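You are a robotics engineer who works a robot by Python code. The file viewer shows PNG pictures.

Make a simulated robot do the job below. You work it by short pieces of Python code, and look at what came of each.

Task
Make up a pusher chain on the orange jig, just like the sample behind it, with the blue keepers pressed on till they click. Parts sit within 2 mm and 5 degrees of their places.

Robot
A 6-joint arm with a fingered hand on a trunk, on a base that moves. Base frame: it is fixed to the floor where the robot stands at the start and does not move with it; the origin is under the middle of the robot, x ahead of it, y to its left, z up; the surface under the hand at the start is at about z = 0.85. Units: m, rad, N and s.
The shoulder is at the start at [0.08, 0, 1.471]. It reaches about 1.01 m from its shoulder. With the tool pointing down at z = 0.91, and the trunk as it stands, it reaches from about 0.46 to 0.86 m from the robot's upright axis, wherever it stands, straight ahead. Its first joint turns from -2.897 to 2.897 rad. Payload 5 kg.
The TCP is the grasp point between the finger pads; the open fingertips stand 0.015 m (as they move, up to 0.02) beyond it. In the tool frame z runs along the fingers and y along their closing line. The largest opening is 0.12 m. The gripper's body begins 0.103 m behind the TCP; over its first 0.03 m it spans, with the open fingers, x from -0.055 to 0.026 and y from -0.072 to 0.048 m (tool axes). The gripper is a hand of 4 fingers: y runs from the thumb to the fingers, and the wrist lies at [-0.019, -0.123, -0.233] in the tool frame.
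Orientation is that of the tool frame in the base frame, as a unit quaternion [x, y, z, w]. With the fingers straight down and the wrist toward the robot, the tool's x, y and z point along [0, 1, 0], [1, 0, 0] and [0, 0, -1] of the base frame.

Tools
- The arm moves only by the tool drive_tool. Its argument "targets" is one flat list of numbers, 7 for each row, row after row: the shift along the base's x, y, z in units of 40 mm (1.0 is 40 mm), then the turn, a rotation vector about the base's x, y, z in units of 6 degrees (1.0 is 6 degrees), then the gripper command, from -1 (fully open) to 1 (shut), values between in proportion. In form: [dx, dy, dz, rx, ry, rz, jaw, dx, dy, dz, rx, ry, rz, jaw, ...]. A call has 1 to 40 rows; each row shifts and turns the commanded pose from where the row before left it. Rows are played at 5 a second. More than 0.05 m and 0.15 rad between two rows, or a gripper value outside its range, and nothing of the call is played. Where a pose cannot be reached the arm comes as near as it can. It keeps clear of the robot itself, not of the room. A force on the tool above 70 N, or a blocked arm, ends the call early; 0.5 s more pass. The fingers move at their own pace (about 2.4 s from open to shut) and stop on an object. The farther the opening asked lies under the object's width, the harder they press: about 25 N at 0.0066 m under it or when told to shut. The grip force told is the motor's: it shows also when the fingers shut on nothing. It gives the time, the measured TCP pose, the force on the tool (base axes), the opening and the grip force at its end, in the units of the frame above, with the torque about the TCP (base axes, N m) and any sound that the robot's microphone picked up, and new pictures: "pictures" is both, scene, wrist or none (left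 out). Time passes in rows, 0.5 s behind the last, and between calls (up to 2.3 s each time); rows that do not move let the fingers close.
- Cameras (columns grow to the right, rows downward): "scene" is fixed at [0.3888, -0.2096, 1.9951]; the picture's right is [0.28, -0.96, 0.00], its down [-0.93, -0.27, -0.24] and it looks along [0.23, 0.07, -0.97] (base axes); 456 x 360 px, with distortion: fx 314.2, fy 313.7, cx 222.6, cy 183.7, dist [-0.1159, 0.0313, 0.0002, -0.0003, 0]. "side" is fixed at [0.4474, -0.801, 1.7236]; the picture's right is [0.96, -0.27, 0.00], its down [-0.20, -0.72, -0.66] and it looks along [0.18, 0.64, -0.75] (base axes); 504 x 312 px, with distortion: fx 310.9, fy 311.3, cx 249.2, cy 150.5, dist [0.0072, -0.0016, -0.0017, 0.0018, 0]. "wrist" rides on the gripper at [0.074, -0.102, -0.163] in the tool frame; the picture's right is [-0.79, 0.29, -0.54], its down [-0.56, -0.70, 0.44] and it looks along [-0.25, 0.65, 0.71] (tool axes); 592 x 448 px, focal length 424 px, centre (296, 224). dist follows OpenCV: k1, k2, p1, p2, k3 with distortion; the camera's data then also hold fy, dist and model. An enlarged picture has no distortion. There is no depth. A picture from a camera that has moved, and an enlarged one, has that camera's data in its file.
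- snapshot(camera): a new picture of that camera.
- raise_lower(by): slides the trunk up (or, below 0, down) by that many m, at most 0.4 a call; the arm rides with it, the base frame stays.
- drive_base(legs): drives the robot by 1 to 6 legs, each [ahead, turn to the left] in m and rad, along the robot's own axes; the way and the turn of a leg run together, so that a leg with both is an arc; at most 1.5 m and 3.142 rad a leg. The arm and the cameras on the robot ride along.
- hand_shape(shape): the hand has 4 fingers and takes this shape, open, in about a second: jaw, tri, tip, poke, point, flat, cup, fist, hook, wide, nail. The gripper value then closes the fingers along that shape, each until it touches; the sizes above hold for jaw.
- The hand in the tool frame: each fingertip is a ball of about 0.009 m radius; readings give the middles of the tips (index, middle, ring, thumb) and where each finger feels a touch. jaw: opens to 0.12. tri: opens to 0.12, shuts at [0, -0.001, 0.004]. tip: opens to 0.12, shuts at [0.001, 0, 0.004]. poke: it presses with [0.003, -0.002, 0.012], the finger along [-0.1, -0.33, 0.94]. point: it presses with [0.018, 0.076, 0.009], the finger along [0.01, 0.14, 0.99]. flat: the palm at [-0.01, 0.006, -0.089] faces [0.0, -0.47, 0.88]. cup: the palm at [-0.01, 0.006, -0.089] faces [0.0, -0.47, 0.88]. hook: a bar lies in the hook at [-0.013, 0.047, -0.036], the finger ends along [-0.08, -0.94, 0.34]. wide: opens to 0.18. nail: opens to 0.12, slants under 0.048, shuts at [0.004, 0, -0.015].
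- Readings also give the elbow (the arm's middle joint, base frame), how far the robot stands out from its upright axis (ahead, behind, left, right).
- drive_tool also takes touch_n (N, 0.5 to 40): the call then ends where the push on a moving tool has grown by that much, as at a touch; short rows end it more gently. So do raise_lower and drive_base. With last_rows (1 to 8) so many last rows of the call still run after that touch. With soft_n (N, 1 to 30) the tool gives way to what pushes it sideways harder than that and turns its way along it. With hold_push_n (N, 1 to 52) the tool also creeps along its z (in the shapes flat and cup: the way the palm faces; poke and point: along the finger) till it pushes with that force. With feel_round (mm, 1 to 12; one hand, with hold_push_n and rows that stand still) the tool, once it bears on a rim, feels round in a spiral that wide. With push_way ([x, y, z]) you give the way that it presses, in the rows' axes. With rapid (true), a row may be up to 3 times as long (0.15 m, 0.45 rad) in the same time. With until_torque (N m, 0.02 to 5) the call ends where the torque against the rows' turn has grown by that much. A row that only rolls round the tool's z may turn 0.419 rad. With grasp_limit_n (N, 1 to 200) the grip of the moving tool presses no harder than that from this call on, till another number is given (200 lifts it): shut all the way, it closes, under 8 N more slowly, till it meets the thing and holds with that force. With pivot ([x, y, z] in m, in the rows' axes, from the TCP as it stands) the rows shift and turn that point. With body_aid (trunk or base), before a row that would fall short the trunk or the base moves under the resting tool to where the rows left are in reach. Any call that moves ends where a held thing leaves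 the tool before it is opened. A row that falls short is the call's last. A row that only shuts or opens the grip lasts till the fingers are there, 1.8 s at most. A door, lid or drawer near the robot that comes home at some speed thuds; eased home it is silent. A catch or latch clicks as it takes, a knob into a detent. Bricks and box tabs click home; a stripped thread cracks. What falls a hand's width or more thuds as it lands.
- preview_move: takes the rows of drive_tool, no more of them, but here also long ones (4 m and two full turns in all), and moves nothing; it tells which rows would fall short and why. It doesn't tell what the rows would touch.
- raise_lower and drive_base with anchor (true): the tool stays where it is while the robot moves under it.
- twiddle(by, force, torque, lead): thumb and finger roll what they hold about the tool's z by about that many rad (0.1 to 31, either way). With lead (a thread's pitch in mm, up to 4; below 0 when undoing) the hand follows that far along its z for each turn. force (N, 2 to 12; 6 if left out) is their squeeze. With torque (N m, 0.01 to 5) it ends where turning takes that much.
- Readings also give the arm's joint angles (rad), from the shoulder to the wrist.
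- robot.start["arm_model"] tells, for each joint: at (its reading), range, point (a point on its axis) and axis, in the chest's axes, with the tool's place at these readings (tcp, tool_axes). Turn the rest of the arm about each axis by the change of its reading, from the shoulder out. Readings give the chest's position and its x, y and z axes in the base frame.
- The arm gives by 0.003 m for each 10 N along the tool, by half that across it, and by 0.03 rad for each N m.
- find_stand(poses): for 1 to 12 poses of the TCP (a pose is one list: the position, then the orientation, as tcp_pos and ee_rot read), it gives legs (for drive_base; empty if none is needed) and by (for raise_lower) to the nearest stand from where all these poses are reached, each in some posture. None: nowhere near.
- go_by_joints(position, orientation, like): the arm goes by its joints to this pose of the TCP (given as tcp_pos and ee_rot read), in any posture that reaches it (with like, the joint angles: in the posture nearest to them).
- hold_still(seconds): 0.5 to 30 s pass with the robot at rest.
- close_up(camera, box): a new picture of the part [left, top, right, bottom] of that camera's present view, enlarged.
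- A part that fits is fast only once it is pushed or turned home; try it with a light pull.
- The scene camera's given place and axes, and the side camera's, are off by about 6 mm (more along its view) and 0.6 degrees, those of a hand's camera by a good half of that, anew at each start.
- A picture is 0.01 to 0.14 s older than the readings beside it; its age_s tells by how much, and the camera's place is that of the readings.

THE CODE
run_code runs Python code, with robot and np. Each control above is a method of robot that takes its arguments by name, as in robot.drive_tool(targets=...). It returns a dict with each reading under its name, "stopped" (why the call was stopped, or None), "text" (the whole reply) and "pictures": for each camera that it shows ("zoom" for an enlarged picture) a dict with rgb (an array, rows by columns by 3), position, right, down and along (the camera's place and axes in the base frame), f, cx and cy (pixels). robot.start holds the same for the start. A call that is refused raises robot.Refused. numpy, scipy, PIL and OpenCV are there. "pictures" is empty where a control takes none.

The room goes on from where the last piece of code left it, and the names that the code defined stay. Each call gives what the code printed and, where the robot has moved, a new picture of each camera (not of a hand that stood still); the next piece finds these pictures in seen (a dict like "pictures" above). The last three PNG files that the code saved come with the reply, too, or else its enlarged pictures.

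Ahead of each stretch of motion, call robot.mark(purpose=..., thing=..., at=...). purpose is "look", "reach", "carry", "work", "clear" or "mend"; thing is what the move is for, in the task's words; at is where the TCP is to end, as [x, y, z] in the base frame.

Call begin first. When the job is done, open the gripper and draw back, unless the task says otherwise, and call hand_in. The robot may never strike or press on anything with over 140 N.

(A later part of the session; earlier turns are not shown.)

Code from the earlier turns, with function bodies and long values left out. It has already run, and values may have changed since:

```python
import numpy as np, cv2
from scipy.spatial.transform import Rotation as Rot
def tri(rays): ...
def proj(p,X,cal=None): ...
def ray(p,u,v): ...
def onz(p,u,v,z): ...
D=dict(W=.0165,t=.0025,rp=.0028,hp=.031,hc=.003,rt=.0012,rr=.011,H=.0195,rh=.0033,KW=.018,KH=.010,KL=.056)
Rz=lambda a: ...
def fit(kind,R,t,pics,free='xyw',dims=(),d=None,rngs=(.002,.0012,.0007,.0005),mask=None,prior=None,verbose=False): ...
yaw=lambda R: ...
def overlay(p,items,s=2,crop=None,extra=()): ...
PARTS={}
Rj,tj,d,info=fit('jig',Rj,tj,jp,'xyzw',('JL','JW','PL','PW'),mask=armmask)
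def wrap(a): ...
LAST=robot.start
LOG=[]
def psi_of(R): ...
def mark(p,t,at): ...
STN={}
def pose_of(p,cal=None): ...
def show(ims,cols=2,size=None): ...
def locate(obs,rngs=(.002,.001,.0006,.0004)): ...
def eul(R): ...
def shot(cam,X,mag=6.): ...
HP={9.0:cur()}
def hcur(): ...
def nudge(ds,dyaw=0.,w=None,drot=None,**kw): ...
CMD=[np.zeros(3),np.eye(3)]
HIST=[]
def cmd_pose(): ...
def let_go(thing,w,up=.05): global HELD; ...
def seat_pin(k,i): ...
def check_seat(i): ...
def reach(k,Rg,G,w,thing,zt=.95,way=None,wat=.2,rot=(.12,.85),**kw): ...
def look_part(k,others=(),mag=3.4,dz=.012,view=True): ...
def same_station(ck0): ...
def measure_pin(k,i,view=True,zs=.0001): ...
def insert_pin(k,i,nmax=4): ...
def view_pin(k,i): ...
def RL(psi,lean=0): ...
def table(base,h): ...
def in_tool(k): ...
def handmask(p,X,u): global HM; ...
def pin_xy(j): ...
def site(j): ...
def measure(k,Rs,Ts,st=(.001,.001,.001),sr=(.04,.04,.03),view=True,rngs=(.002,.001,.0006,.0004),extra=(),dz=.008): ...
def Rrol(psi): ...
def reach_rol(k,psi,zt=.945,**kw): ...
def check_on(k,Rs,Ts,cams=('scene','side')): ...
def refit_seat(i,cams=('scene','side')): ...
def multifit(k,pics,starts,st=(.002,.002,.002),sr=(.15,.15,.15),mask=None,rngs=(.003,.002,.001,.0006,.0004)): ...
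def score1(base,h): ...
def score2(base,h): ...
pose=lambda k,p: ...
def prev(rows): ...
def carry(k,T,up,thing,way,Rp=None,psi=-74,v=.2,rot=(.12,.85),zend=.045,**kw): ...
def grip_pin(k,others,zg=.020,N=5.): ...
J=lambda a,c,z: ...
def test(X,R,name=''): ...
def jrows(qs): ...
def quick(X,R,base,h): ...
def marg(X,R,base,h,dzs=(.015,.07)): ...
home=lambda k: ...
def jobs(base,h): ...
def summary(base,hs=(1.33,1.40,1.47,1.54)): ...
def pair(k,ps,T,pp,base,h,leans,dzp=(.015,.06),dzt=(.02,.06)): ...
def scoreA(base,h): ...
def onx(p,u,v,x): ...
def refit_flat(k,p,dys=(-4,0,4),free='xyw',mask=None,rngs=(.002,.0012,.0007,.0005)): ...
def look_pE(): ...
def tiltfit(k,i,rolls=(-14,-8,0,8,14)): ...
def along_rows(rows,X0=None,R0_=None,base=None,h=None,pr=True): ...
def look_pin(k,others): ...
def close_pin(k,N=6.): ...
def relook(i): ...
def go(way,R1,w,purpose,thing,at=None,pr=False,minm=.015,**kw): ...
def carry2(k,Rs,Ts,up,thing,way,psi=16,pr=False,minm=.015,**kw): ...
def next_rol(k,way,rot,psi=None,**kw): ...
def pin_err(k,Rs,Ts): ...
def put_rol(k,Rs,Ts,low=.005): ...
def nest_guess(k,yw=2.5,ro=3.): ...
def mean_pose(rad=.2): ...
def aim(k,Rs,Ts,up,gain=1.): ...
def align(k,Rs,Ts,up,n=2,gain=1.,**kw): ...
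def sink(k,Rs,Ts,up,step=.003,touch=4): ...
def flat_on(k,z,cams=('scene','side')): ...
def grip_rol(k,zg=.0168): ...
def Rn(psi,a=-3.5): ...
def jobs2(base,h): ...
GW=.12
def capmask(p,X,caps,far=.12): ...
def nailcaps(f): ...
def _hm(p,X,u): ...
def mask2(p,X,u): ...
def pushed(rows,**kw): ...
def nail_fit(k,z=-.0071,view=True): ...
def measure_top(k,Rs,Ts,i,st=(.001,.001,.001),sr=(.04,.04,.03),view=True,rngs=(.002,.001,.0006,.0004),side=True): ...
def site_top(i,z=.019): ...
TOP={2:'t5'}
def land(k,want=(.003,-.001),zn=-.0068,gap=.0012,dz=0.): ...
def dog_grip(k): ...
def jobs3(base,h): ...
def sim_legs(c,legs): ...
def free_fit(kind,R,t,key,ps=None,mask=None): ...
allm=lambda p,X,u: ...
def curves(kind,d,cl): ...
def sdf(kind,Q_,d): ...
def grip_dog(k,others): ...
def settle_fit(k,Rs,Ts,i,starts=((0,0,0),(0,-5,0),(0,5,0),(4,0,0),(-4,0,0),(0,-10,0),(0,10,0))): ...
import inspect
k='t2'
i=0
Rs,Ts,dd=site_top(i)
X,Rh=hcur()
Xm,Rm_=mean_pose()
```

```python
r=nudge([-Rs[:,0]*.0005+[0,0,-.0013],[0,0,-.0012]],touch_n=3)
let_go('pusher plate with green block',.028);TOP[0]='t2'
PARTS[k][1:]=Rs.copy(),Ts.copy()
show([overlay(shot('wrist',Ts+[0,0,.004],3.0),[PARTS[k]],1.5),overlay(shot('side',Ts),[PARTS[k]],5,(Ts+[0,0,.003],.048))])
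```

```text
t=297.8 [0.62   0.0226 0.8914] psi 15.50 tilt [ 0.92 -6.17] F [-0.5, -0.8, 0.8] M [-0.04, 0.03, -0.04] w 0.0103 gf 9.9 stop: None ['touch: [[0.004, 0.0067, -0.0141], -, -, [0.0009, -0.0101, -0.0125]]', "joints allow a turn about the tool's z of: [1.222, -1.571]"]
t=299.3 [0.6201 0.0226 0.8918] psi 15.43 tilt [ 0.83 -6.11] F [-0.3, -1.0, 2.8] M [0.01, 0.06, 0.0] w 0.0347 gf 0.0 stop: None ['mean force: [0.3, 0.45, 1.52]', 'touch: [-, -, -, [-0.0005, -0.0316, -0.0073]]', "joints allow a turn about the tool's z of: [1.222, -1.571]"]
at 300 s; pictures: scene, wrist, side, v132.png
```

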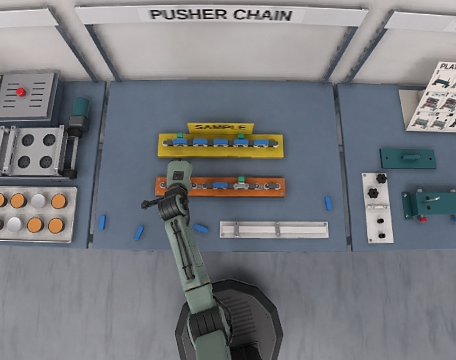

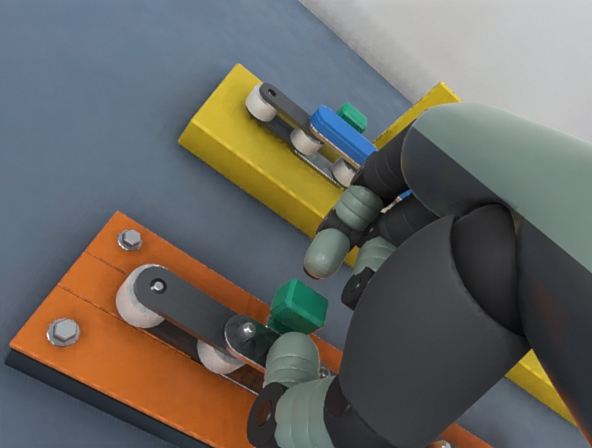

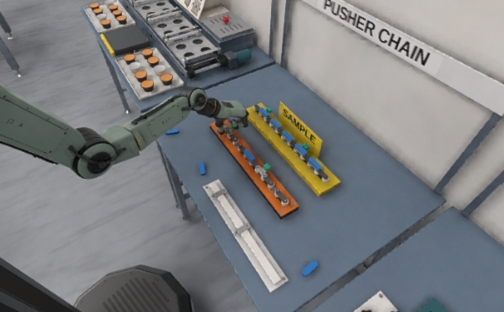

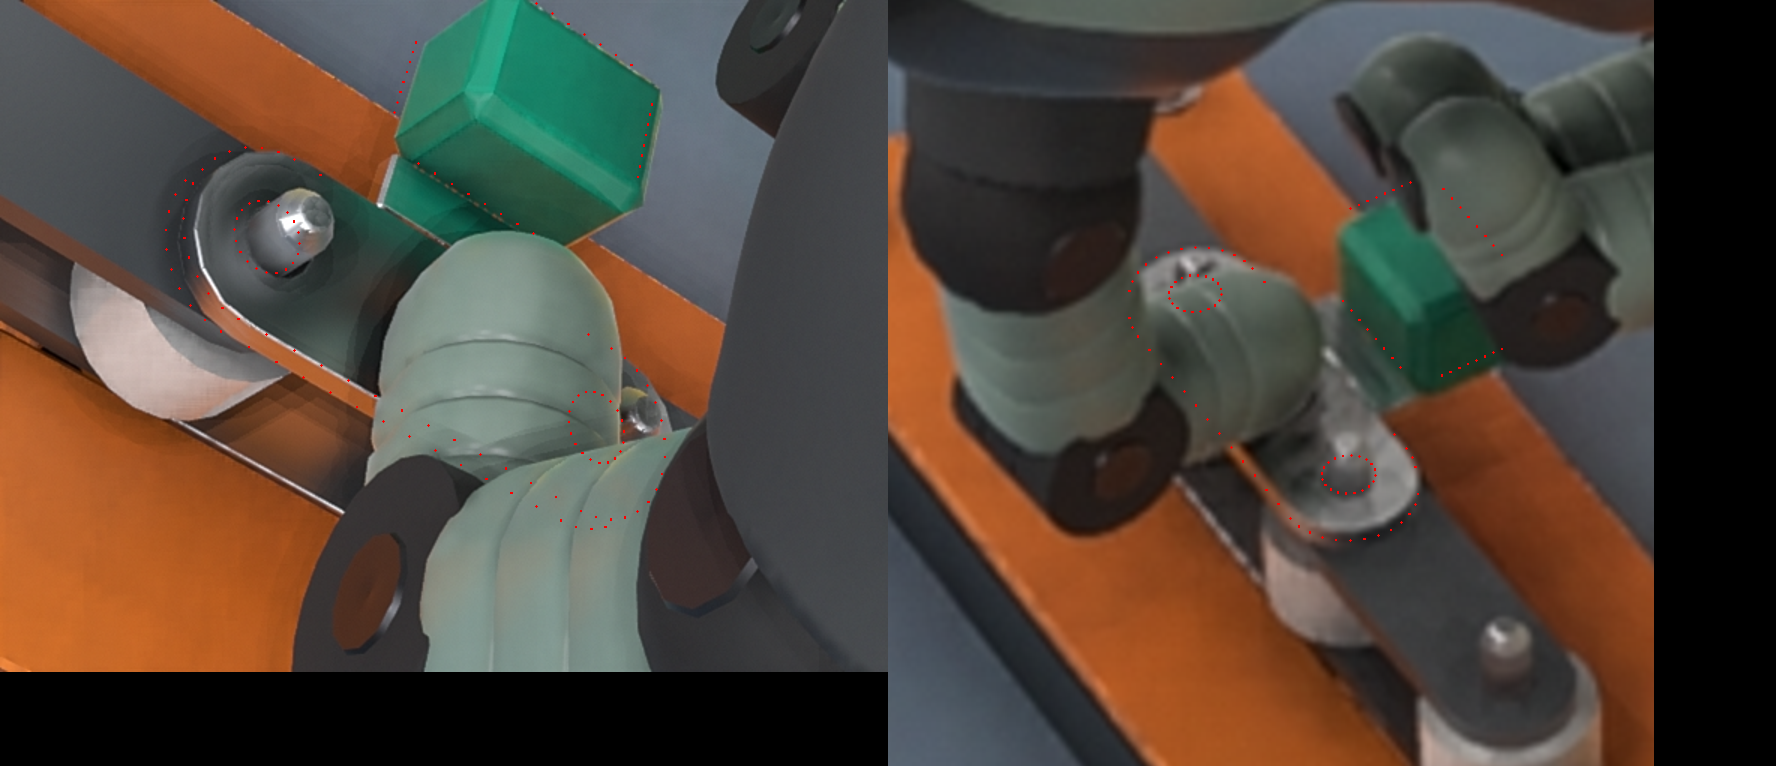

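```python
def hover_flat(k,psi,up=.018,want=(.001,-.001),a=-1.5):
    _,R,t=PARTS[k];p=min((wrap(yaw(R)+90),wrap(yaw(R)-90)),key=lambda x:abs(wrap(x-psi)));Rg=Rn(p,a)
    return t+[0,0,up]-Rg@[*want,-.0068],Rg
k='t1';print(PARTS[k][2],yaw(PARTS[k][1]))
G,Rg=hover_flat(k,-74);X0=cmd_pose()[0]
r=go([X0+[0,0,.055],G+[0,0,.055],G],Rg,None,'reach','plain top plate',at=G-[0,0,.018],rot=(.12,.85),blend=.045)
def look_flat(k,others,mag=3.2):
    ps=[(shot('wrist',PARTS[j][2],mag),j) for j in [k]+others]
    print(locate(ps,(.003,.002,.001,.0006,.0004)));print(in_tool(k))
    return ps
ps=look_flat(k,['t3']);show([overlay(p,[PARTS[j]],1.3) for p,j in ps])
```

```text
[ 0.5056 -0.227   0.8632] 16.48694293188587
margin 0.18
18 rows; every row is in reach
t=303.5 [ 0.504  -0.2284  0.875 ] psi -73.67 tilt [-1.59 -0.23] F [-1.3, 0.0, -0.4] M [-0.01, 0.01, -0.01] w 0.0291 gf 0.0 stop: None ["joints allow a turn about the tool's z of: [0.698, -4.189]"]
(array([ 1.46,  0.03, -0.05, -0.32,  0.62,  0.83]), 157, 0.77)
(array([ 0.0012, -0.0017,  0.0107]), np.float64(0.10011352903686088))
at 304 s; pictures: scene, wrist, side, v133.png
```

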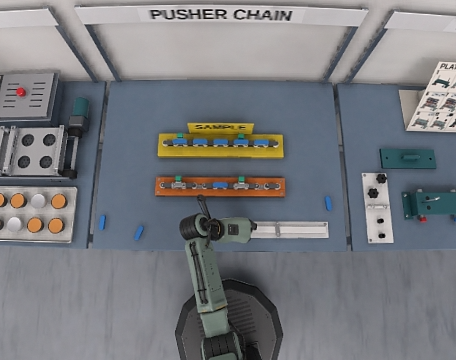

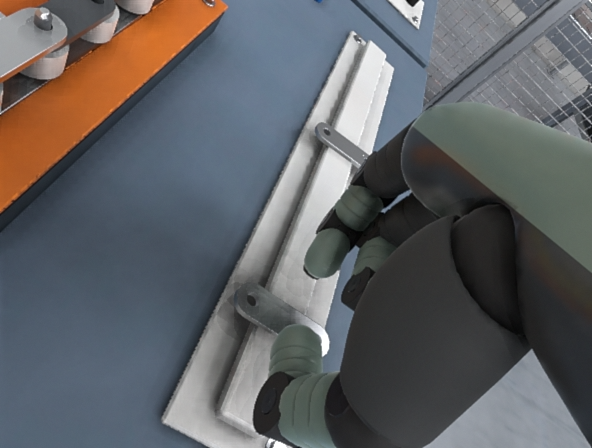

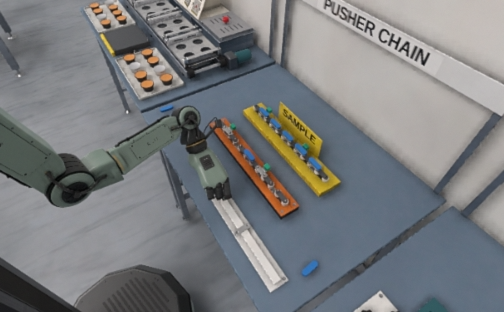

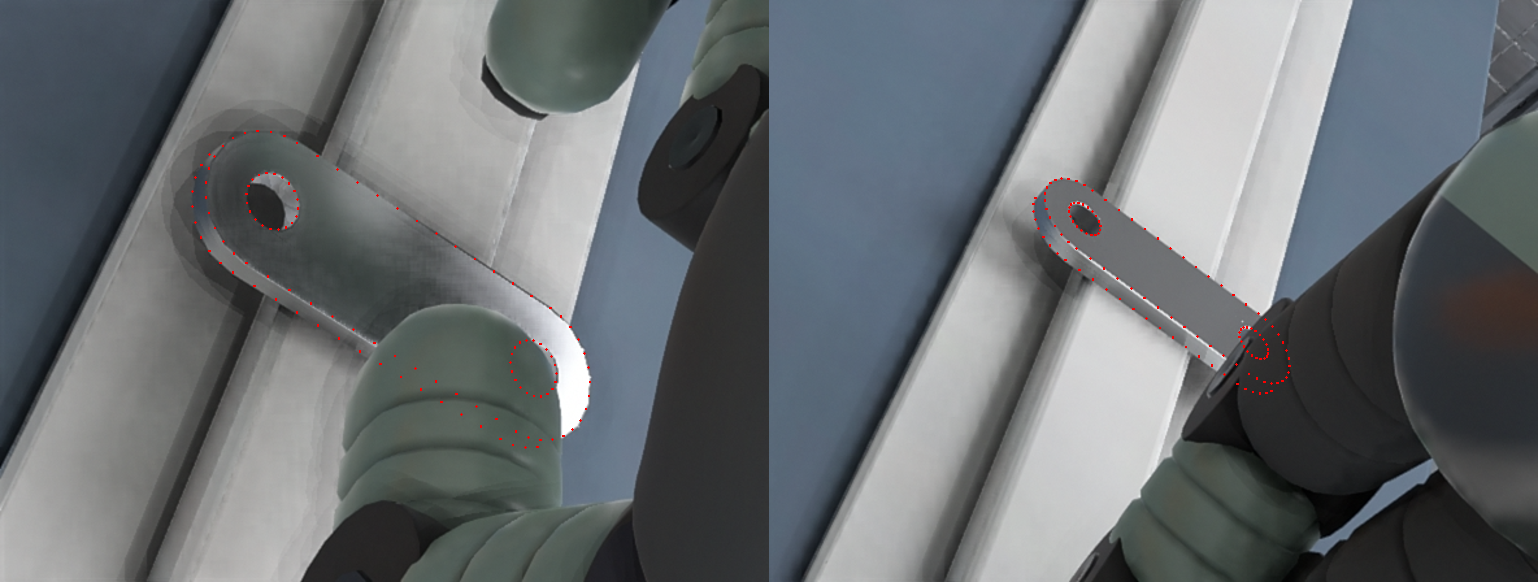

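```python
land(k,want=(.001,-.001))
r=pushed([[0,0,0,0,0,0,1]],hold_push_n=3,grasp_limit_n=5)
print(LAST['fingertips']);show([nail_fit(k)],cols=1)
```

```text
t=304.6 [ 0.5051 -0.2279  0.8573] psi -73.56 tilt [-1.57 -0.34] F [0.5, 0.5, 0.7] M [0.01, 0.0, 0.03] w 0.0291 gf 0.0 stop: None ["joints allow a turn about the tool's z of: [1.396, -4.538]"]
t=305.5 [ 0.5048 -0.2274  0.8582] psi -73.56 tilt [-1.57 -0.34] F [0.1, -0.2, 2.0] M [0.01, -0.05, 0.06] w 0.0291 gf 0.0 stop: None ['mean force: [-0.4, 0.26, 2.06]', 'touch: [[0.007, 0.0182, -0.0062], -, -, [0.002, -0.0239, -0.0076]]', "joints allow a turn about the tool's z of: [1.396, -4.538]"]
[[0.0044, 0.0237, -0.0148], [-0.0119, -0.0038, -0.0555], [-0.0331, -0.0089, -0.0657], [0.0019, -0.0243, -0.0167]] (array([ 0.0009, -0.0004, -0.0055]), np.float64(0.04052444362039864))
t=306.2 [ 0.5048 -0.2278  0.8581] psi -73.56 tilt [-1.57 -0.34] F [-0.1, -1.1, 4.5] M [0.02, -0.04, -0.01] w 0.0207 gf 0.0 stop: None ['touch: [[0.0095, 0.012, -0.0059], -, -, [0.0036, -0.0201, -0.0061]]', "joints allow a turn about the tool's z of: [1.396, -4.538]"]
[[0.0049, 0.018, -0.0144], [-0.0119, -0.0038, -0.0555], [-0.0331, -0.0089, -0.0657], [0.003, -0.0201, -0.0167]]
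[80, 82, 80, 81, 81] 0.96 [85]
[-1.96 -0.12] (array([ 0.0001, -0.001 , -0.0068]), np.float64(0.02713268147368808))
at 306 s; pictures: scene, wrist, side, v134.png
```

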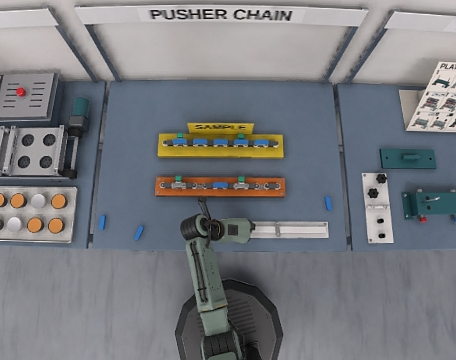

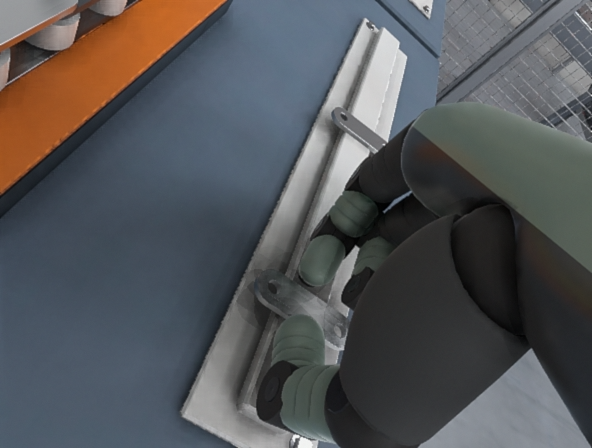

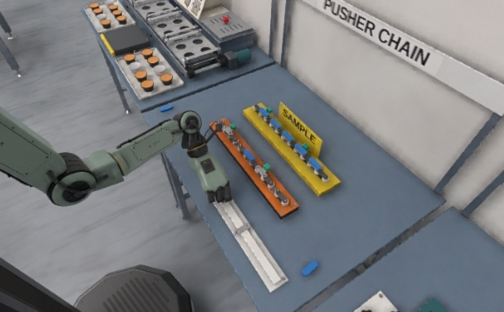

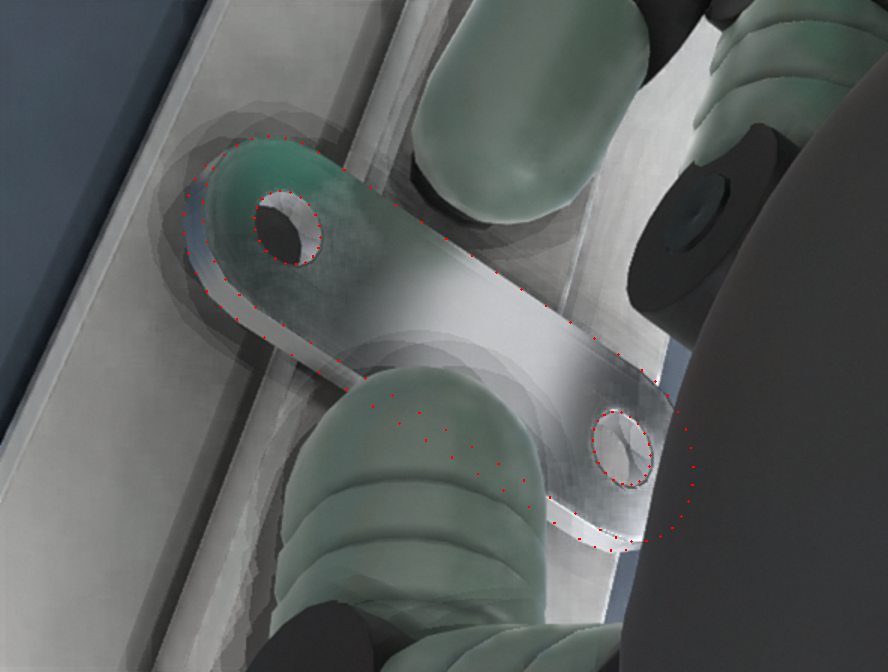

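```python
r=pushed([[0,0,0,0,0,0,1]]*2,hold_push_n=3,grasp_limit_n=5)
print(LAST['fingertips'],GW);show([nail_fit(k)],cols=1)
```

```text
t=307.1 [ 0.5049 -0.2275  0.8584] psi -73.68 tilt [-1.54 -0.57] F [2.0, -0.6, 2.9] M [0.0, -0.03, -0.02] w 0.0104 gf 4.9 stop: None ['mean force: [0.06, -0.92, 3.92]', 'touch: [[0.0038, 0.0062, -0.007], -, -, [-0.0014, -0.0118, -0.0066]]', "joints allow a turn about the tool's z of: [1.396, -4.538]"]
[[0.0053, 0.0125, -0.0148], [-0.011, -0.0035, -0.0599], [-0.0331, -0.0081, -0.0697], [0.0034, -0.0176, -0.0159]] 0.0
[75, 75, 34, 74, 75] 0.95 [79]
[-2.01 -0.35] (array([ 0.0001, -0.0032, -0.0069]), np.float64(1.4405527923363763))
at 307 s; pictures: scene, wrist, side, v135.png
```

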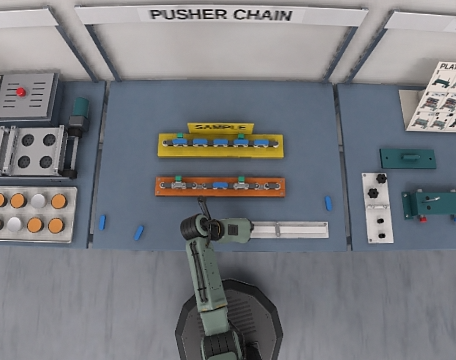

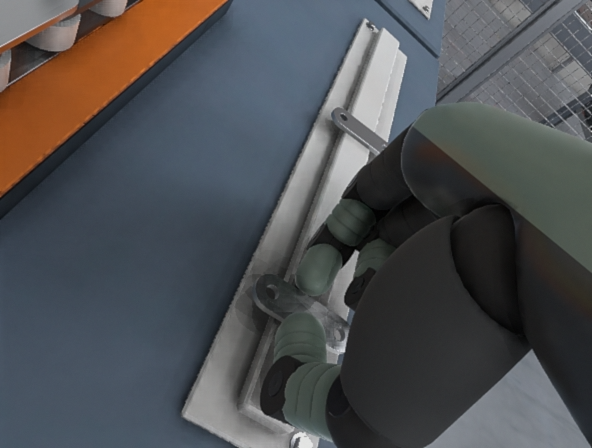

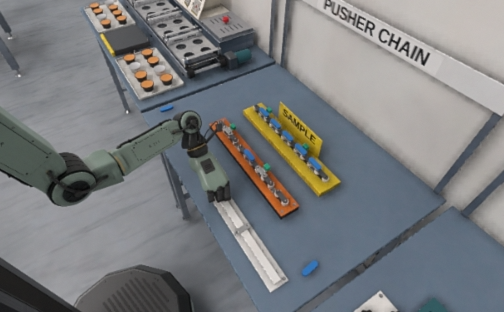

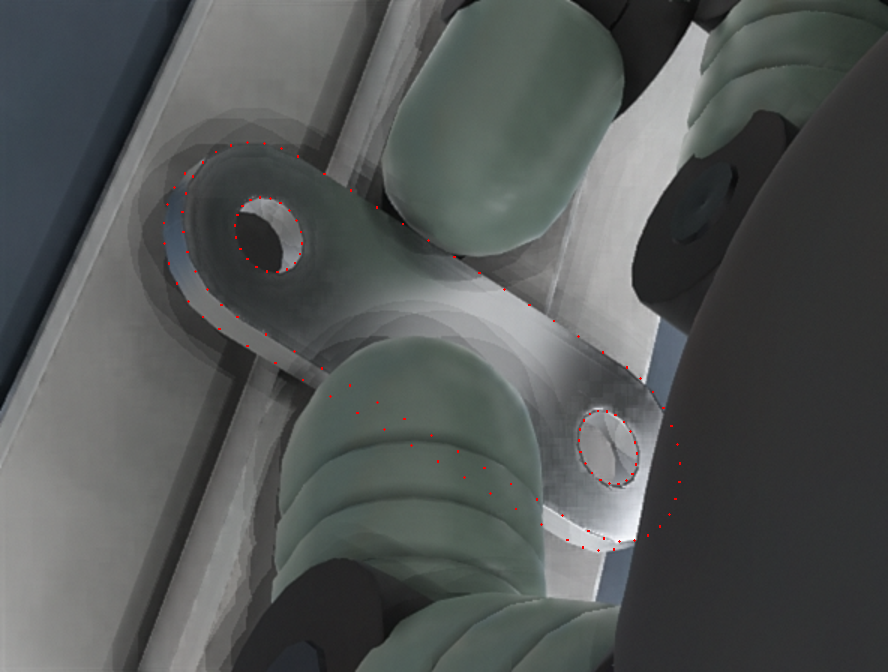

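```python
i=1;Rs,Ts,dd=site_top(i);print(dd,Ts,yaw(Rs))
r=carry2(k,Rs,Ts,.0155,'plain top plate',way=lambda a,b:[a+[0,0,.08],b+[0,0,.04]],psi=16,rot=(.15,.85),blend=.045,acc=.2)
if not r['stopped']: b,s_,ps=settle_fit(k,Rs,Ts,i)
```

```text
0.03846696753310301 [ 0.6153 -0.0528  0.8926] -74.23563503514507
margin 0.22
19 rows; every row is in reach
t=308.9 [ 0.5176 -0.2058  0.934 ] psi -59.14 tilt [-1.36 -0.26] F [0.5, 0.0, -0.6] M [0.02, -0.01, -0.02] w 0.0 gf 0.1 stop: stopped in row 7: the held thing left the tool; the commanded pose is now the measured one ["joints allow a turn about the tool's z of: [0.524, -3.316]", 'stopped in row 7: the held thing left the tool; the commanded pose is now the measured one']
at 309 s; pictures: scene, wrist, side
```

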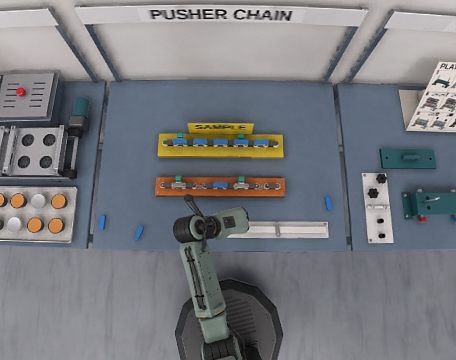

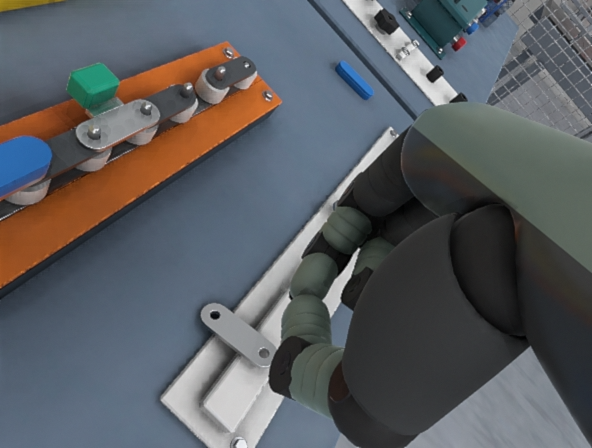

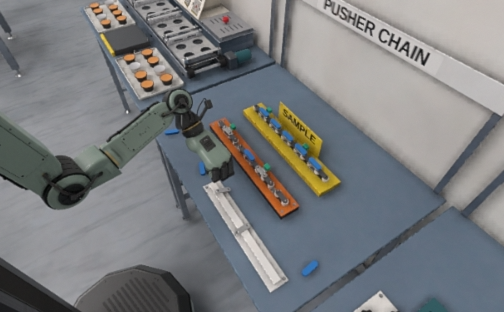

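```python
HELD=None
t0=PARTS[k][2].copy();print(t0)
pw=shot('wrist',t0+[0.005,0,0],3.0);ps_=shot('side',t0);pc=shot('scene',t0)
R0_=Rz(np.radians(16.5))
show([overlay(pw,[['top',R0_,t0]] if PARTS[k][0]=='top' else [[PARTS[k][0],R0_,t0]],1.5),overlay(ps_,[],4,(t0,.06))]);print(LAST['text'])
```

```text
[ 0.5042 -0.2244  0.8647]
clock: 308.9
tcp_pos: [0.5176, -0.2058, 0.934]
ee_rot: [0.964, 0.266, -0.001, 0.012]
contact_force: [0.5, 0.0, -0.6]
moment: [0.02, -0.01, -0.02]
grip_width: 0.0
gripper_force: 0.1
shape: nail
fingertips: [[0.0064, 0.0069, -0.014], [-0.0107, -0.004, -0.0557], [-0.0327, -0.01, -0.0657], [0.0033, -0.0104, -0.0169]]
joint angles: [-0.019, 0.094, 0.0, 1.663, -0.681, -1.733, 1.456]
elbow: [0.1454, -0.2834, 1.1366]
joints allow a turn about the tool's z of: [0.524, -3.316]
trunk travel left (down, up): [-0.819, 0.021]
robot x, y, heading: [0.0109, -0.3632, 0.533]
stands out: [0.608, 0.296, 0.338, 0.338]
chest position: [0.0118, -0.3631, 1.5394]
chest axes: [[0.862, 0.5069, 0.0003], [-0.5069, 0.862, 0.0002], [-0.0002, -0.0004, 1.0]]
stopped in row 7: the held thing left the tool; the commanded pose is now the measured one
at 309 s; pictures: v136.png
```

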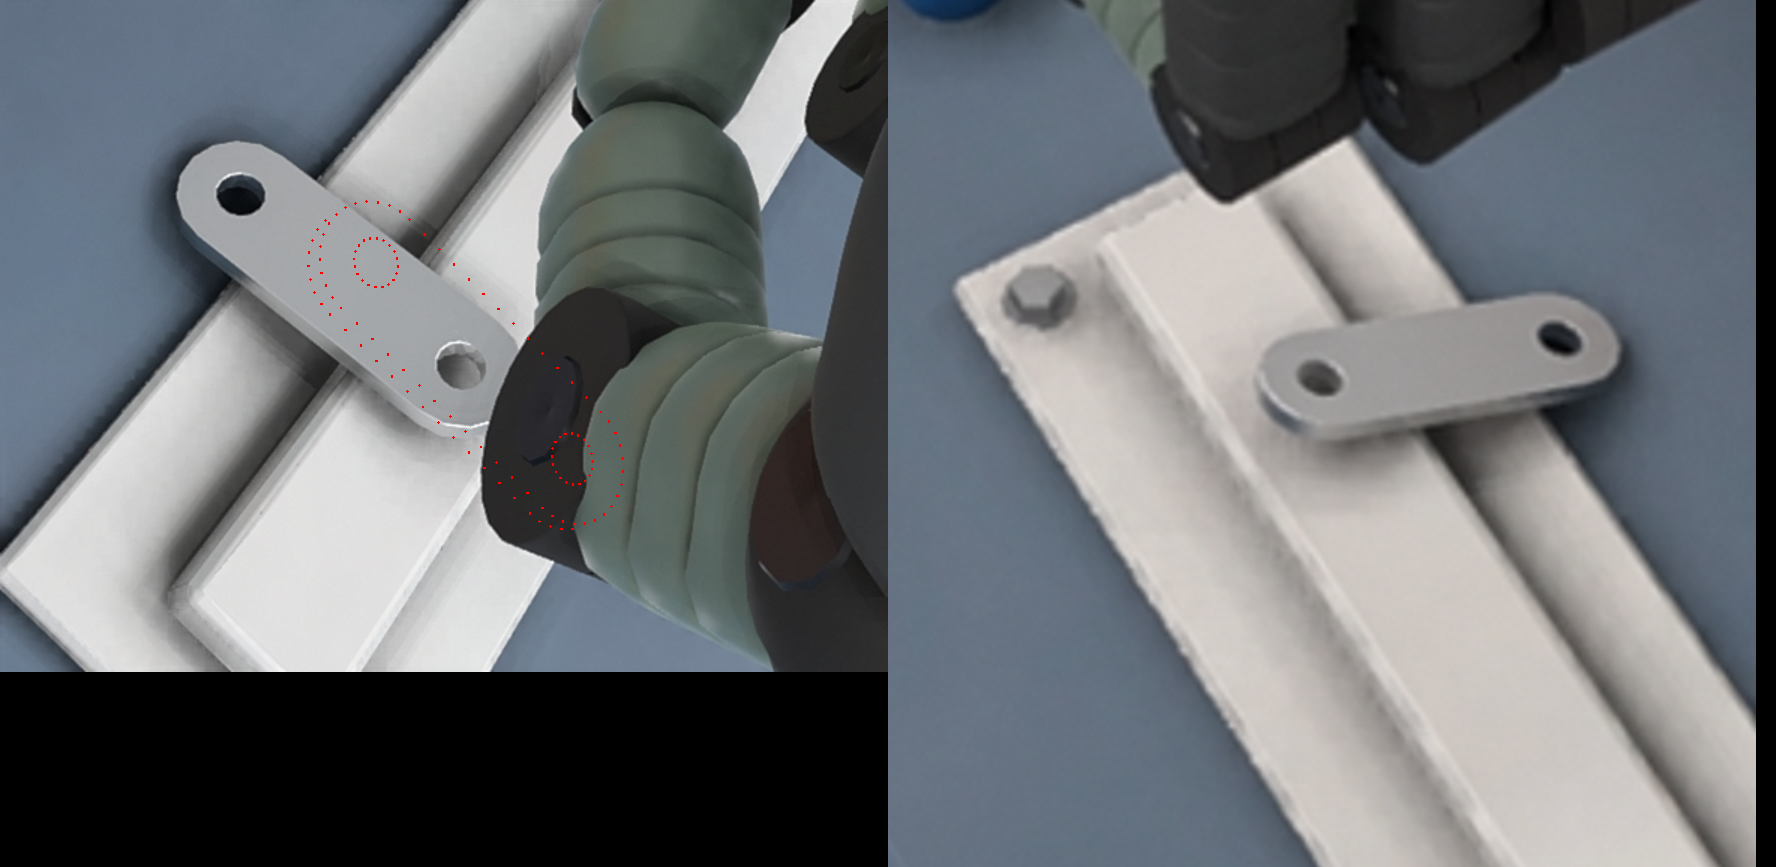

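```python
for l in LOG:
    if l.get('shape')=='nail' or 'shape: nail' in l.get('text',''):
        tx=[s for s in l['text'].split('\n') if s.startswith(('touch','mean force','heard','stopped'))]
        f=np.array(l['fingertips'])
        print(l['clock'],np.round(l['tcp_pos'],4),'psi %.0f'%psi_of(Rot.from_quat(l['ee_rot']).as_matrix()),l['grip_width'],l['gripper_force'],(f[[0,3]]*1e3).round(1).tolist(),tx)
print(D)
```

```text
3.3]] []
114.4 [ 0.7476 -0.2033  0.9294] psi -38 0.0303 0.0 [[4.0, 22.3, -15.1], [3.5, -26.4, -18.1]] ['mean force: [0.11, 0.15, -0.04]']
216.5 [ 0.6913 -0.3337  0.9533] psi 13 0.1107 0.0 [[-0.7, 65.3, 3.6], [0.0, -69.1, 1.7]] []
220.8 [ 0.5837 -0.5082  0.8713] psi -74 0.0293 0.0 [[4.2, 23.5, -15.4], [2.6, -24.9, -17.2]] []
221.7 [ 0.5828 -0.5048  0.8612] psi -74 0.0293 0.0 [[4.2, 23.5, -15.4], [2.6, -24.9, -17.2]] []
222.7 [ 0.583  -0.5036  0.8572] psi -74 0.0293 0.1 [[4.2, 23.5, -15.4], [2.6, -24.9, -17.2]] ['mean force: [-0.03, 0.39, -0.22]']
223.8 [ 0.5838 -0.505   0.8572] psi -74 0.029 0.0 [[4.2, 23.5, -15.4], [2.8, -24.3, -16.7]] ['mean force: [-0.25, 0.63, 2.16]', 'touch: [-, -, -, [0.0024, -0.0255, -0.0072]]']
225.1 [ 0.5837 -0.5054  0.8568] psi -74 0.0119 5.4 [[5.0, 12.4, -15.5], [2.3, -19.2, -17.4]] ['touch: [[0.0029, 0.0063, -0.0076], -, -, [-0.0016, -0.0123, -0.007]]']
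229.8 [ 0.6402 -0.1279  0.9006] psi 16 0.0093 5.4 [[4.9, 11.7, -13.6], [3.4, -17.9, -15.8]] ['touch: [[0.0004, 0.0055, -0.0071], -, -, [-0.0016, -0.0106, -0.0066]]']
230.6 [ 0.6397 -0.1283  0.9012] psi 15 0.0093 4.9 [[4.9, 11.7, -13.6], [3.4, -17.9, -15.8]] ['touch: [[0.0001, 0.0059, -0.0071], -, -, [-0.0015, -0.0111, -0.0068]]']
232.1 [ 0.6399 -0.1287  0.8893] psi 16 0.0093 5.0 [[4.9, 11.7, -13.6], [3.4, -17.9, -15.8]] ['touch: [[0.0, 0.0059, -0.0071], -, -, [-0.0019, -0.0112, -0.0065]]']
233.4 [ 0.6398 -0.1287  0.8893] psi 16 0.0275 0.1 [[4.3, 23.0, -14.6], [2.2, -24.1, -16.9]] ['mean force: [0.08, -0.15, -0.03]']
237.0 [ 0.9238 -0.0292  0.9446] psi 89 0.0273 0.1 [[4.3, 23.0, -14.6], [2.2, -24.1, -16.9]] []
238.2 [ 0.924  -0.0315  0.9055] psi 89 0.0273 0.0 [[4.3, 23.0, -14.6], [2.2, -24.1, -16.9]] []
239.4 [ 0.9246 -0.0318  0.8637] psi 89 0.0273 0.1 [[4.3, 23.0, -14.6], [2.2, -24.1, -16.9]] []
241.6 [ 0.9243 -0.0321  0.8634] psi 89 0.0273 0.0 [[4.3, 23.0, -14.6], [2.2, -24.1, -16.9]] []
243.0 [ 0.9252 -0.0381  0.8567] psi 114 0.0273 0.1 [[4.3, 23.0, -14.6], [2.2, -24.1, -16.9]] []
244.0 [ 0.9266 -0.039   0.8445] psi 114 0.0273 0.0 [[4.3, 23.0, -14.6], [2.2, -24.1, -16.9]] ['touch: [[0.0078, 0.0183, -0.0054], -, -, -]']
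245.1 [ 0.9268 -0.0391  0.844 ] psi 114 0.0283 0.0 [[3.8, 22.5, -15.2], [2.2, -24.1, -16.9]] ['mean force: [-0.3, 0.24, 2.57]', 'touch: [[0.0091, 0.0191, -0.0063], -, -, [0.0033, -0.0233, -0.0072]]']
245.8 [ 0.9261 -0.037   0.8437] psi 114 0.0198 0.1 [[4.8, 17.1, -15.2], [3.1, -18.7, -16.7]] ['touch: [[0.0078, 0.0103, -0.0094], -, -, [0.0029, -0.0177, -0.0079]]']
247.2 [ 0.9256 -0.0371  0.8547] psi 114 0.0116 5.9 [[5.2, 14.5, -14.1], [2.7, -17.3, -16.9]] ['touch: [[0.0047, 0.0072, -0.0146], -, -, [0.0036, -0.0095, -0.0164]]']
249.4 [ 0.9269 -0.0376  0.9849] psi 114 0.011 6.5 [[5.2, 14.5, -14.1], [2.6, -17.6, -16.1]] ['touch: [[0.0046, 0.0063, -0.0139], -, -, [0.0024, -0.0104, -0.0166]]']
253.7 [ 0.6382 -0.1292  0.9031] psi 15 0.0109 5.9 [[5.2, 14.5, -14.1], [2.6, -17.6, -16.1]] ['touch: [[0.0037, 0.0077, -0.0142], -, -, [0.0028, -0.0099, -0.0155]]']
256.1 [ 0.6395 -0.1292  0.8904] psi 14 0.0118 5.9 [[5.6, 15.0, -15.4], [1.6, -18.4, -16.0]] ['touch: [[0.0036, 0.0079, -0.014], -, -, [0.0034, -0.0103, -0.0157]]', 'heard: snap', "stopped in row 8: the force on the tool changed by as much as was asked; the commanded pose now lies on the row's line, as far along as the tool got"]
257.2 [ 0.6408 -0.1299  0.8865] psi 14 0.0131 6.1 [[4.8, 12.4, -15.9], [2.7, -18.0, -15.9]] ['mean force: [-0.42, 0.32, 7.21]', 'touch: [[0.0016, 0.0071, -0.0134], -, -, [0.0029, -0.0099, -0.0162]]']
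258.5 [ 0.6403 -0.1304  0.8884] psi 14 0.0108 5.8 [[4.4, 12.2, -13.9], [1.2, -17.8, -16.0]] ['mean force: [-0.17, 0.49, 2.7]', 'touch: [[0.0036, 0.0069, -0.0143], -, -, [0.0026, -0.01, -0.0157]]']
259.6 [ 0.6418 -0.1295  0.8901] psi 14 0.0105 6.1 [[5.0, 13.5, -14.0], [2.9, -17.9, -16.2]] ['mean force: [-0.18, -0.06, -1.4]', 'touch: [[0.0049, 0.0071, -0.0147], -, -, [0.0033, -0.0103, -0.0162]]']
261.1 [ 0.6418 -0.1296  0.8906] psi 14 0.0283 0.1 [[4.1, 23.0, -13.7], [1.9, -24.6, -17.3]] ['mean force: [-0.03, -0.06, -0.53]']
262.7 [ 0.6417 -0.1299  0.9745] psi 14 0.0281 0.1 [[4.1, 23.0, -13.7], [3.4, -23.7, -16.9]] []
266.9 [ 0.351  -0.5325  0.9765] psi -21 0.0281 0.1 [[4.1, 23.0, -13.7], [3.4, -23.7, -16.9]] []
271.9 [ 0.5633 -0.4092  0.8737] psi 106 0.0281 0.0 [[4.1, 23.0, -13.7], [3.4, -23.7, -16.9]] []
273.2 [ 0.5633 -0.411   0.8605] psi 106 0.0281 0.1 [[4.1, 23.0, -13.7], [3.4, -23.7, -16.9]] []
274.7 [ 0.5633 -0.411   0.8601] psi 106 0.0121 9.6 [[5.2, 13.0, -15.8], [3.5, -18.2, -18.9]] ['mean force: [-0.11, -0.12, 0.07]', 'touch: [[0.0026, 0.0059, -0.0129], -, -, [0.0021, -0.0102, -0.0161]]']
279.1 [ 0.6848 -0.1969  0.9078] psi 14 0.0109 10.0 [[5.2, 13.0, -15.8], [2.8, -16.0, -16.6]] ['touch: [[0.0025, 0.0061, -0.0137], -, -, [0.0019, -0.01, -0.0146]]']
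280.9 [ 0.6835 -0.1991  0.8939] psi 15 0.0108 10.3 [[5.2, 13.0, -15.8], [2.8, -16.0, -16.6]] ['touch: [[0.0033, 0.0057, -0.0128], -, -, [0.0026, -0.0094, -0.0154]]']
281.6 [ 0.6829 -0.1995  0.8919] psi 15 0.0108 10.2 [[5.2, 13.0, -15.8], [2.8, -16.0, -16.6]] ['touch: [[0.0034, 0.0058, -0.0123], -, -, [0.0017, -0.01, -0.0149]]']
283.4 [ 0.6826 -0.1998  0.8918] psi 15 0.0295 0.0 [[3.2, 24.0, -15.0], [2.4, -24.1, -17.4]] ['mean force: [0.15, 0.36, 0.12]']
287.5 [ 0.5221 -0.2734  0.8756] psi 106 0.0289 0.1 [[4.0, 24.0, -15.2], [3.3, -24.3, -16.0]] []
288.5 [ 0.5224 -0.2718  0.8604] psi 106 0.0289 0.0 [[4.0, 24.0, -15.2], [3.3, -24.3, -16.0]] []
290.0 [ 0.5225 -0.2719  0.8601] psi 106 0.0114 9.4 [[5.1, 13.4, -15.5], [3.0, -18.3, -17.2]] ['mean force: [-0.07, 0.34, 0.14]', 'touch: [[0.0044, 0.0055, -0.014], -, -, [0.0036, -0.0093, -0.0154]]']
294.5 [0.6196 0.0245 0.9072] psi 14 0.0102 10.4 [[5.1, 13.4, -15.5], [3.0, -18.3, -17.2]] ['touch: [[0.0029, 0.0057, -0.0132], -, -, [0.0026, -0.0095, -0.0169]]']
295.4 [0.6198 0.0209 0.9044] psi 15 0.0102 10.1 [[5.1, 13.4, -15.5], [3.0, -18.3, -17.2]] ['touch: [[0.0028, 0.0064, -0.0126], -, -, [0.0032, -0.01, -0.0154]]']
296.9 [0.6205 0.0217 0.8936] psi 16 0.0101 9.8 [[5.1, 13.4, -15.5], [3.0, -18.3, -17.2]] ['touch: [[0.0035, 0.0069, -0.0125], -, -, [0.0037, -0.0103, -0.0144]]']
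297.8 [0.62   0.0226 0.8914] psi 15 0.0103 9.9 [[5.1, 13.4, -15.5], [3.5, -17.5, -17.5]] ['touch: [[0.004, 0.0067, -0.0141], -, -, [0.0009, -0.0101, -0.0125]]']
299.3 [0.6201 0.0226 0.8918] psi 15 0.0347 0.0 [[4.4, 23.7, -14.8], [3.2, -29.1, -16.6]] ['mean force: [0.3, 0.45, 1.52]', 'touch: [-, -, -, [-0.0005, -0.0316, -0.0073]]']
303.5 [ 0.504  -0.2284  0.875 ] psi -74 0.0291 0.0 [[4.4, 23.7, -14.8], [2.9, -24.4, -16.2]] []
304.6 [ 0.5051 -0.2279  0.8573] psi -74 0.0291 0.0 [[4.4, 23.7, -14.8], [2.9, -24.4, -16.2]] []
305.5 [ 0.5048 -0.2274  0.8582] psi -74 0.0291 0.0 [[4.4, 23.7, -14.8], [1.9, -24.3, -16.7]] ['mean force: [-0.4, 0.26, 2.06]', 'touch: [[0.007, 0.0182, -0.0062], -, -, [0.002, -0.0239, -0.0076]]']
306.2 [ 0.5048 -0.2278  0.8581] psi -74 0.0207 0.0 [[4.9, 18.0, -14.4], [3.0, -20.1, -16.7]] ['touch: [[0.0095, 0.012, -0.0059], -, -, [0.0036, -0.0201, -0.0061]]']
307.1 [ 0.5049 -0.2275  0.8584] psi -74 0.0104 4.9 [[5.3, 12.5, -14.8], [3.4, -17.6, -15.9]] ['mean force: [0.06, -0.92, 3.92]', 'touch: [[0.0038, 0.0062, -0.007], -, -, [-0.0014, -0.0118, -0.0066]]']
308.9 [ 0.5176 -0.2058  0.934 ] psi -59 0.0 0.1 [[6.4, 6.9, -14.0], [3.3, -10.4, -16.9]] ['stopped in row 7: the held thing left the tool; the commanded pose is now the measured one']
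{'W': 0.017, 't': 0.003, 'rp': 0.003, 'hp': np.float64(0.03211045823215628), 'hc': 0.003, 'rt': np.float64(0.0010619862428816278), 'rr': 0.011, 'H': 0.019, 'rh': 0.0032, 'KW': 0.0171, 'KH': 0.0094, 'KL': 0.0547, 'JL': np.float64(0.47860054353095194), 'JW': np.float64(0.069783061840275), 'PL': np.float64(0.056176367317364403), 'PW': np.float64(0.01820418520254169), 'gy': 0.0226, 'gl': 0.0222, 'gw': 0.016, 'gz': 0.016, 'pd': np.float64(0.0025873631784021534), 'ch': 0.0005, 'rg': np.float64(0.00029978622184258317), 'KB': 0.009, 'ci': 0.0, 'rht': 0.0033162017802820963, 'gc': 0.0015}
at 309 s; pictures: none, as the robot has not moved
```

```python
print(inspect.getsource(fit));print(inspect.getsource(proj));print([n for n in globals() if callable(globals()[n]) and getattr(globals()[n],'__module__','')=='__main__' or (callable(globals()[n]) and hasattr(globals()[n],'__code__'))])
print(locate([(shot('wrist',PARTS['t4'][2],2.5),'rE'),(shot('wrist',tj+Rj[:,0]*.12,1.8),'jig'),(shot('wrist',tj+Rj[:,0]*.02-Rj[:,1]*.03,2.5),'jig')],(.003,.002,.001,.0006,.0004)))
```

```text
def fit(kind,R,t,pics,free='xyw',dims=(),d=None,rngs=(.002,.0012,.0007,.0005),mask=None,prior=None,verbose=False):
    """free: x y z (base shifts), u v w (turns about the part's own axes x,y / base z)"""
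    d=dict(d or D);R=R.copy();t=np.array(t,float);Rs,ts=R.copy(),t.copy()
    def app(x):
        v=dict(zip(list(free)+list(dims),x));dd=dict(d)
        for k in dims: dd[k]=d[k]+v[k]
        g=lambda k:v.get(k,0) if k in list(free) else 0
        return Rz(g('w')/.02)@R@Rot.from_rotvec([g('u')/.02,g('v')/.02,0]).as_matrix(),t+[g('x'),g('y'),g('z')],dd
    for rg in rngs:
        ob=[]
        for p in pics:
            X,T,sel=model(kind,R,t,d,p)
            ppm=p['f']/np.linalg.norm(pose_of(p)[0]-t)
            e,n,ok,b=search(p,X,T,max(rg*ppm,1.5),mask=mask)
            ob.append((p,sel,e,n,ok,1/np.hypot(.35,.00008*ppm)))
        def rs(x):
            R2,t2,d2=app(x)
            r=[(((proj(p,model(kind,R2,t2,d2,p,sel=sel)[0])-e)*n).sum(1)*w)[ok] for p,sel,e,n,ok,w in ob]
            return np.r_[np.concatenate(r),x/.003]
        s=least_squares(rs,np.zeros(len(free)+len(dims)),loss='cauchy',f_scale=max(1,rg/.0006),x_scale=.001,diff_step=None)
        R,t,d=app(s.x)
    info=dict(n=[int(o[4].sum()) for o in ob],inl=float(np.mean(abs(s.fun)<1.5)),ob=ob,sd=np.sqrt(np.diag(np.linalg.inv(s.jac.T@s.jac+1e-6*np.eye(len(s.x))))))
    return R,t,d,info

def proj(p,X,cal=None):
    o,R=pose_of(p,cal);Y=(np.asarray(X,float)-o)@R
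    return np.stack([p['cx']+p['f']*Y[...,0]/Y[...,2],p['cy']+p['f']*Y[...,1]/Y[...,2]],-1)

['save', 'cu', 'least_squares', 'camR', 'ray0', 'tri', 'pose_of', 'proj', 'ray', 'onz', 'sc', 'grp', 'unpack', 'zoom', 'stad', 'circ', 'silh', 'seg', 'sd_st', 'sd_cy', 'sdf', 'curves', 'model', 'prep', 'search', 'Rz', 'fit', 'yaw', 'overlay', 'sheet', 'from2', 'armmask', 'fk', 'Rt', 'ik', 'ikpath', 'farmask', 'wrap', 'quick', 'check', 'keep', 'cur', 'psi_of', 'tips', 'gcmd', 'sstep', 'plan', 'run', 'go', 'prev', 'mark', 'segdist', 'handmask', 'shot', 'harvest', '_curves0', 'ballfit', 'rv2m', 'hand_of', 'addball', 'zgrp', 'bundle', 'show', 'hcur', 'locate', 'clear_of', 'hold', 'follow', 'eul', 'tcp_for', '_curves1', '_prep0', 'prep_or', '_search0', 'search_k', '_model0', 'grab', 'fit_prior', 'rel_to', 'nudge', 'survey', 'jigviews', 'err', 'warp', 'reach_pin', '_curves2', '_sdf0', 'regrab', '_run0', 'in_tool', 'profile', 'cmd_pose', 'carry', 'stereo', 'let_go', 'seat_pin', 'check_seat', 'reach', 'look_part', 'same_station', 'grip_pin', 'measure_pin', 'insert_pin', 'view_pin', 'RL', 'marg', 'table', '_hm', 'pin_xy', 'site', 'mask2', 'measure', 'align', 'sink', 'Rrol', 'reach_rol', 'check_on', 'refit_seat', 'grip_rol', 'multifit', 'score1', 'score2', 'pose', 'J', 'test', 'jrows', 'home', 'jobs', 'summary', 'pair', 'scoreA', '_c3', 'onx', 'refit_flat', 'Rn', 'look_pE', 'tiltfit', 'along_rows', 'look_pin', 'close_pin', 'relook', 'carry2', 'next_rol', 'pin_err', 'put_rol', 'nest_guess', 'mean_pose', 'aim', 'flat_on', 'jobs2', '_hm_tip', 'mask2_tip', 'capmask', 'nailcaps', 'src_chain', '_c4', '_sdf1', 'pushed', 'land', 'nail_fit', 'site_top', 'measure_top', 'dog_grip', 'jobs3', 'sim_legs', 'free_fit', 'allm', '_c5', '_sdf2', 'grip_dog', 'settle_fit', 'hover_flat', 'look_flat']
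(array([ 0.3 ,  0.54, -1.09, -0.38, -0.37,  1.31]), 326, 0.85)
at 309 s; pictures: 1662_zoom.png, 1664_zoom.png, 1666_zoom.png
```

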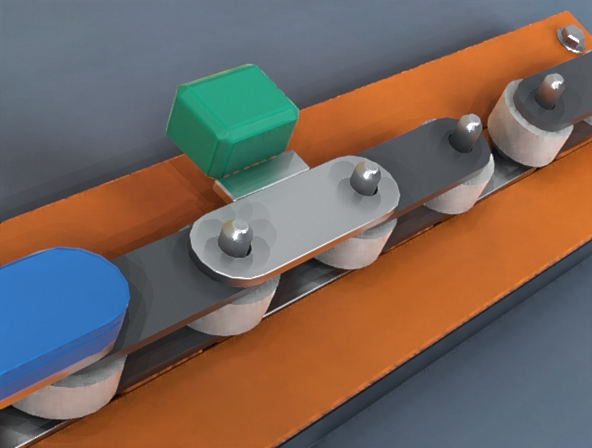

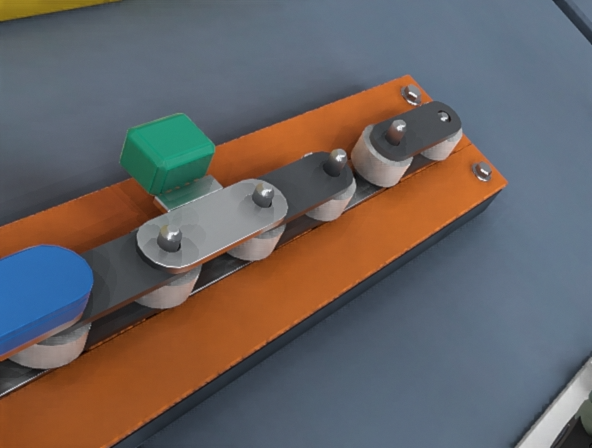

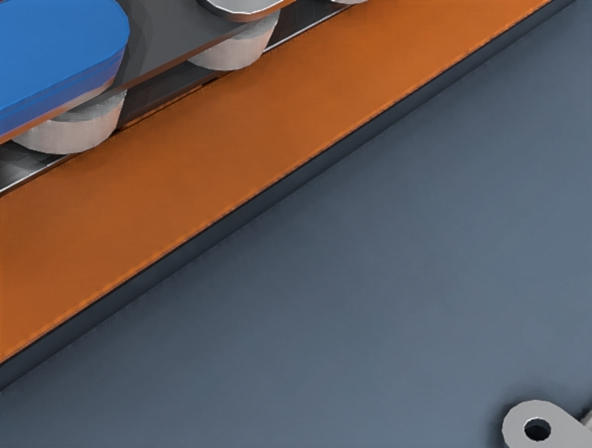

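```python
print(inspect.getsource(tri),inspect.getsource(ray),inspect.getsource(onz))
pw=shot('wrist',t0+[0.005,0,0],3.0);ps_=shot('side',t0);
uc=proj(ps_,t0)*4;wd=.06*4*ps_['f']/np.linalg.norm(pose_of(ps_)[0]-t0);o=np.array([int(uc[0]-wd),int(uc[1]-wd)])
S=lambda x,y:(np.array([x-888,y])+o)/4
Wp=lambda x,y:np.array([x,y])/1.5
def tri2(obs):
    A=np.zeros((3,3));b=np.zeros(3);L=[]
    for p,u in obs:
        o_,R=pose_of(p);d=R@[(u[0]-p['cx'])/p['f'],(u[1]-p['cy'])/p['f'],1];d/=np.linalg.norm(d);M=np.eye(3)-np.outer(d,d);A+=M;b+=M@o_;L.append((o_,M))
    X=np.linalg.solve(A,b);return X,[round(np.linalg.norm(M@(X-o_))*1e3,2) for o_,M in L]
for nm,a,b in (('far hole',(241,194),(1559,338)),('near hole',(461,365),(1320,378)),('base corner near-left',(0,0),(0,0))):
    if a!=(0,0):
        X,e=tri2([(pw,Wp(*a)),(ps_,S(*b))]);print(nm,np.round(X,4),np.round((X-tj)@Rj*1e3,1),e)
        if nm=='far hole': A=X
        else: B=X
ex=(A-B)/np.linalg.norm(A-B);ey=np.cross([0,0,1],ex);ey/=np.linalg.norm(ey);R=np.c_[ex,ey,np.cross(ex,ey)];t=(A+B)/2-R[:,2]*.003;print(np.linalg.norm(A-B))
pc=shot('scene',t)
R,t,d,info=fit(PARTS[k][0],R,t,[pw,ps_,pc],'xyzuvw',rngs=(.002,.001,.0006,.0004),mask=handmask)
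print(np.round(t,4),np.round((t-tj)@Rj*1e3,1),yaw(R),eul(R),info['n'],info['inl']);PARTS[k][1:]=R,t
for s in(-1,1): print(np.round((t+R@[s*.0275,0,0]-tj)@Rj*1e3,1),np.round(t+R@[s*.0275,0,0],4))
show([overlay(pw,[PARTS[k]],1.5),overlay(ps_,[PARTS[k]],4,(t0,.06)),overlay(pc,[PARTS[k]],4,(t0,.06))],cols=3)
```

```text
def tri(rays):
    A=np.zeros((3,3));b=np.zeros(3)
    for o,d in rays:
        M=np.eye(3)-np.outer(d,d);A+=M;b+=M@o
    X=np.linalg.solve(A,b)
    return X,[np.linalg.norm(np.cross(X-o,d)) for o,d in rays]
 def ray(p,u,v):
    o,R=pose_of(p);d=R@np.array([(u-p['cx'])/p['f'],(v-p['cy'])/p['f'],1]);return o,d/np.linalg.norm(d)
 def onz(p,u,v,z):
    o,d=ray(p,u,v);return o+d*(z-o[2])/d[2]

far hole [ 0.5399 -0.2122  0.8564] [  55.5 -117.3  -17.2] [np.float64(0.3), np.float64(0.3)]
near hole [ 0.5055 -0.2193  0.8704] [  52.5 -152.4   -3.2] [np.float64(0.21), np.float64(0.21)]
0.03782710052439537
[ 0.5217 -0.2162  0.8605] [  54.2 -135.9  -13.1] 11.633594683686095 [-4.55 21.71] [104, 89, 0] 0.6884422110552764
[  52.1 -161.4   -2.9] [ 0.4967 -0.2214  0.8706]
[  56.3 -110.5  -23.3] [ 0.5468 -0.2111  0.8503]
at 309 s; pictures: v137.png
```

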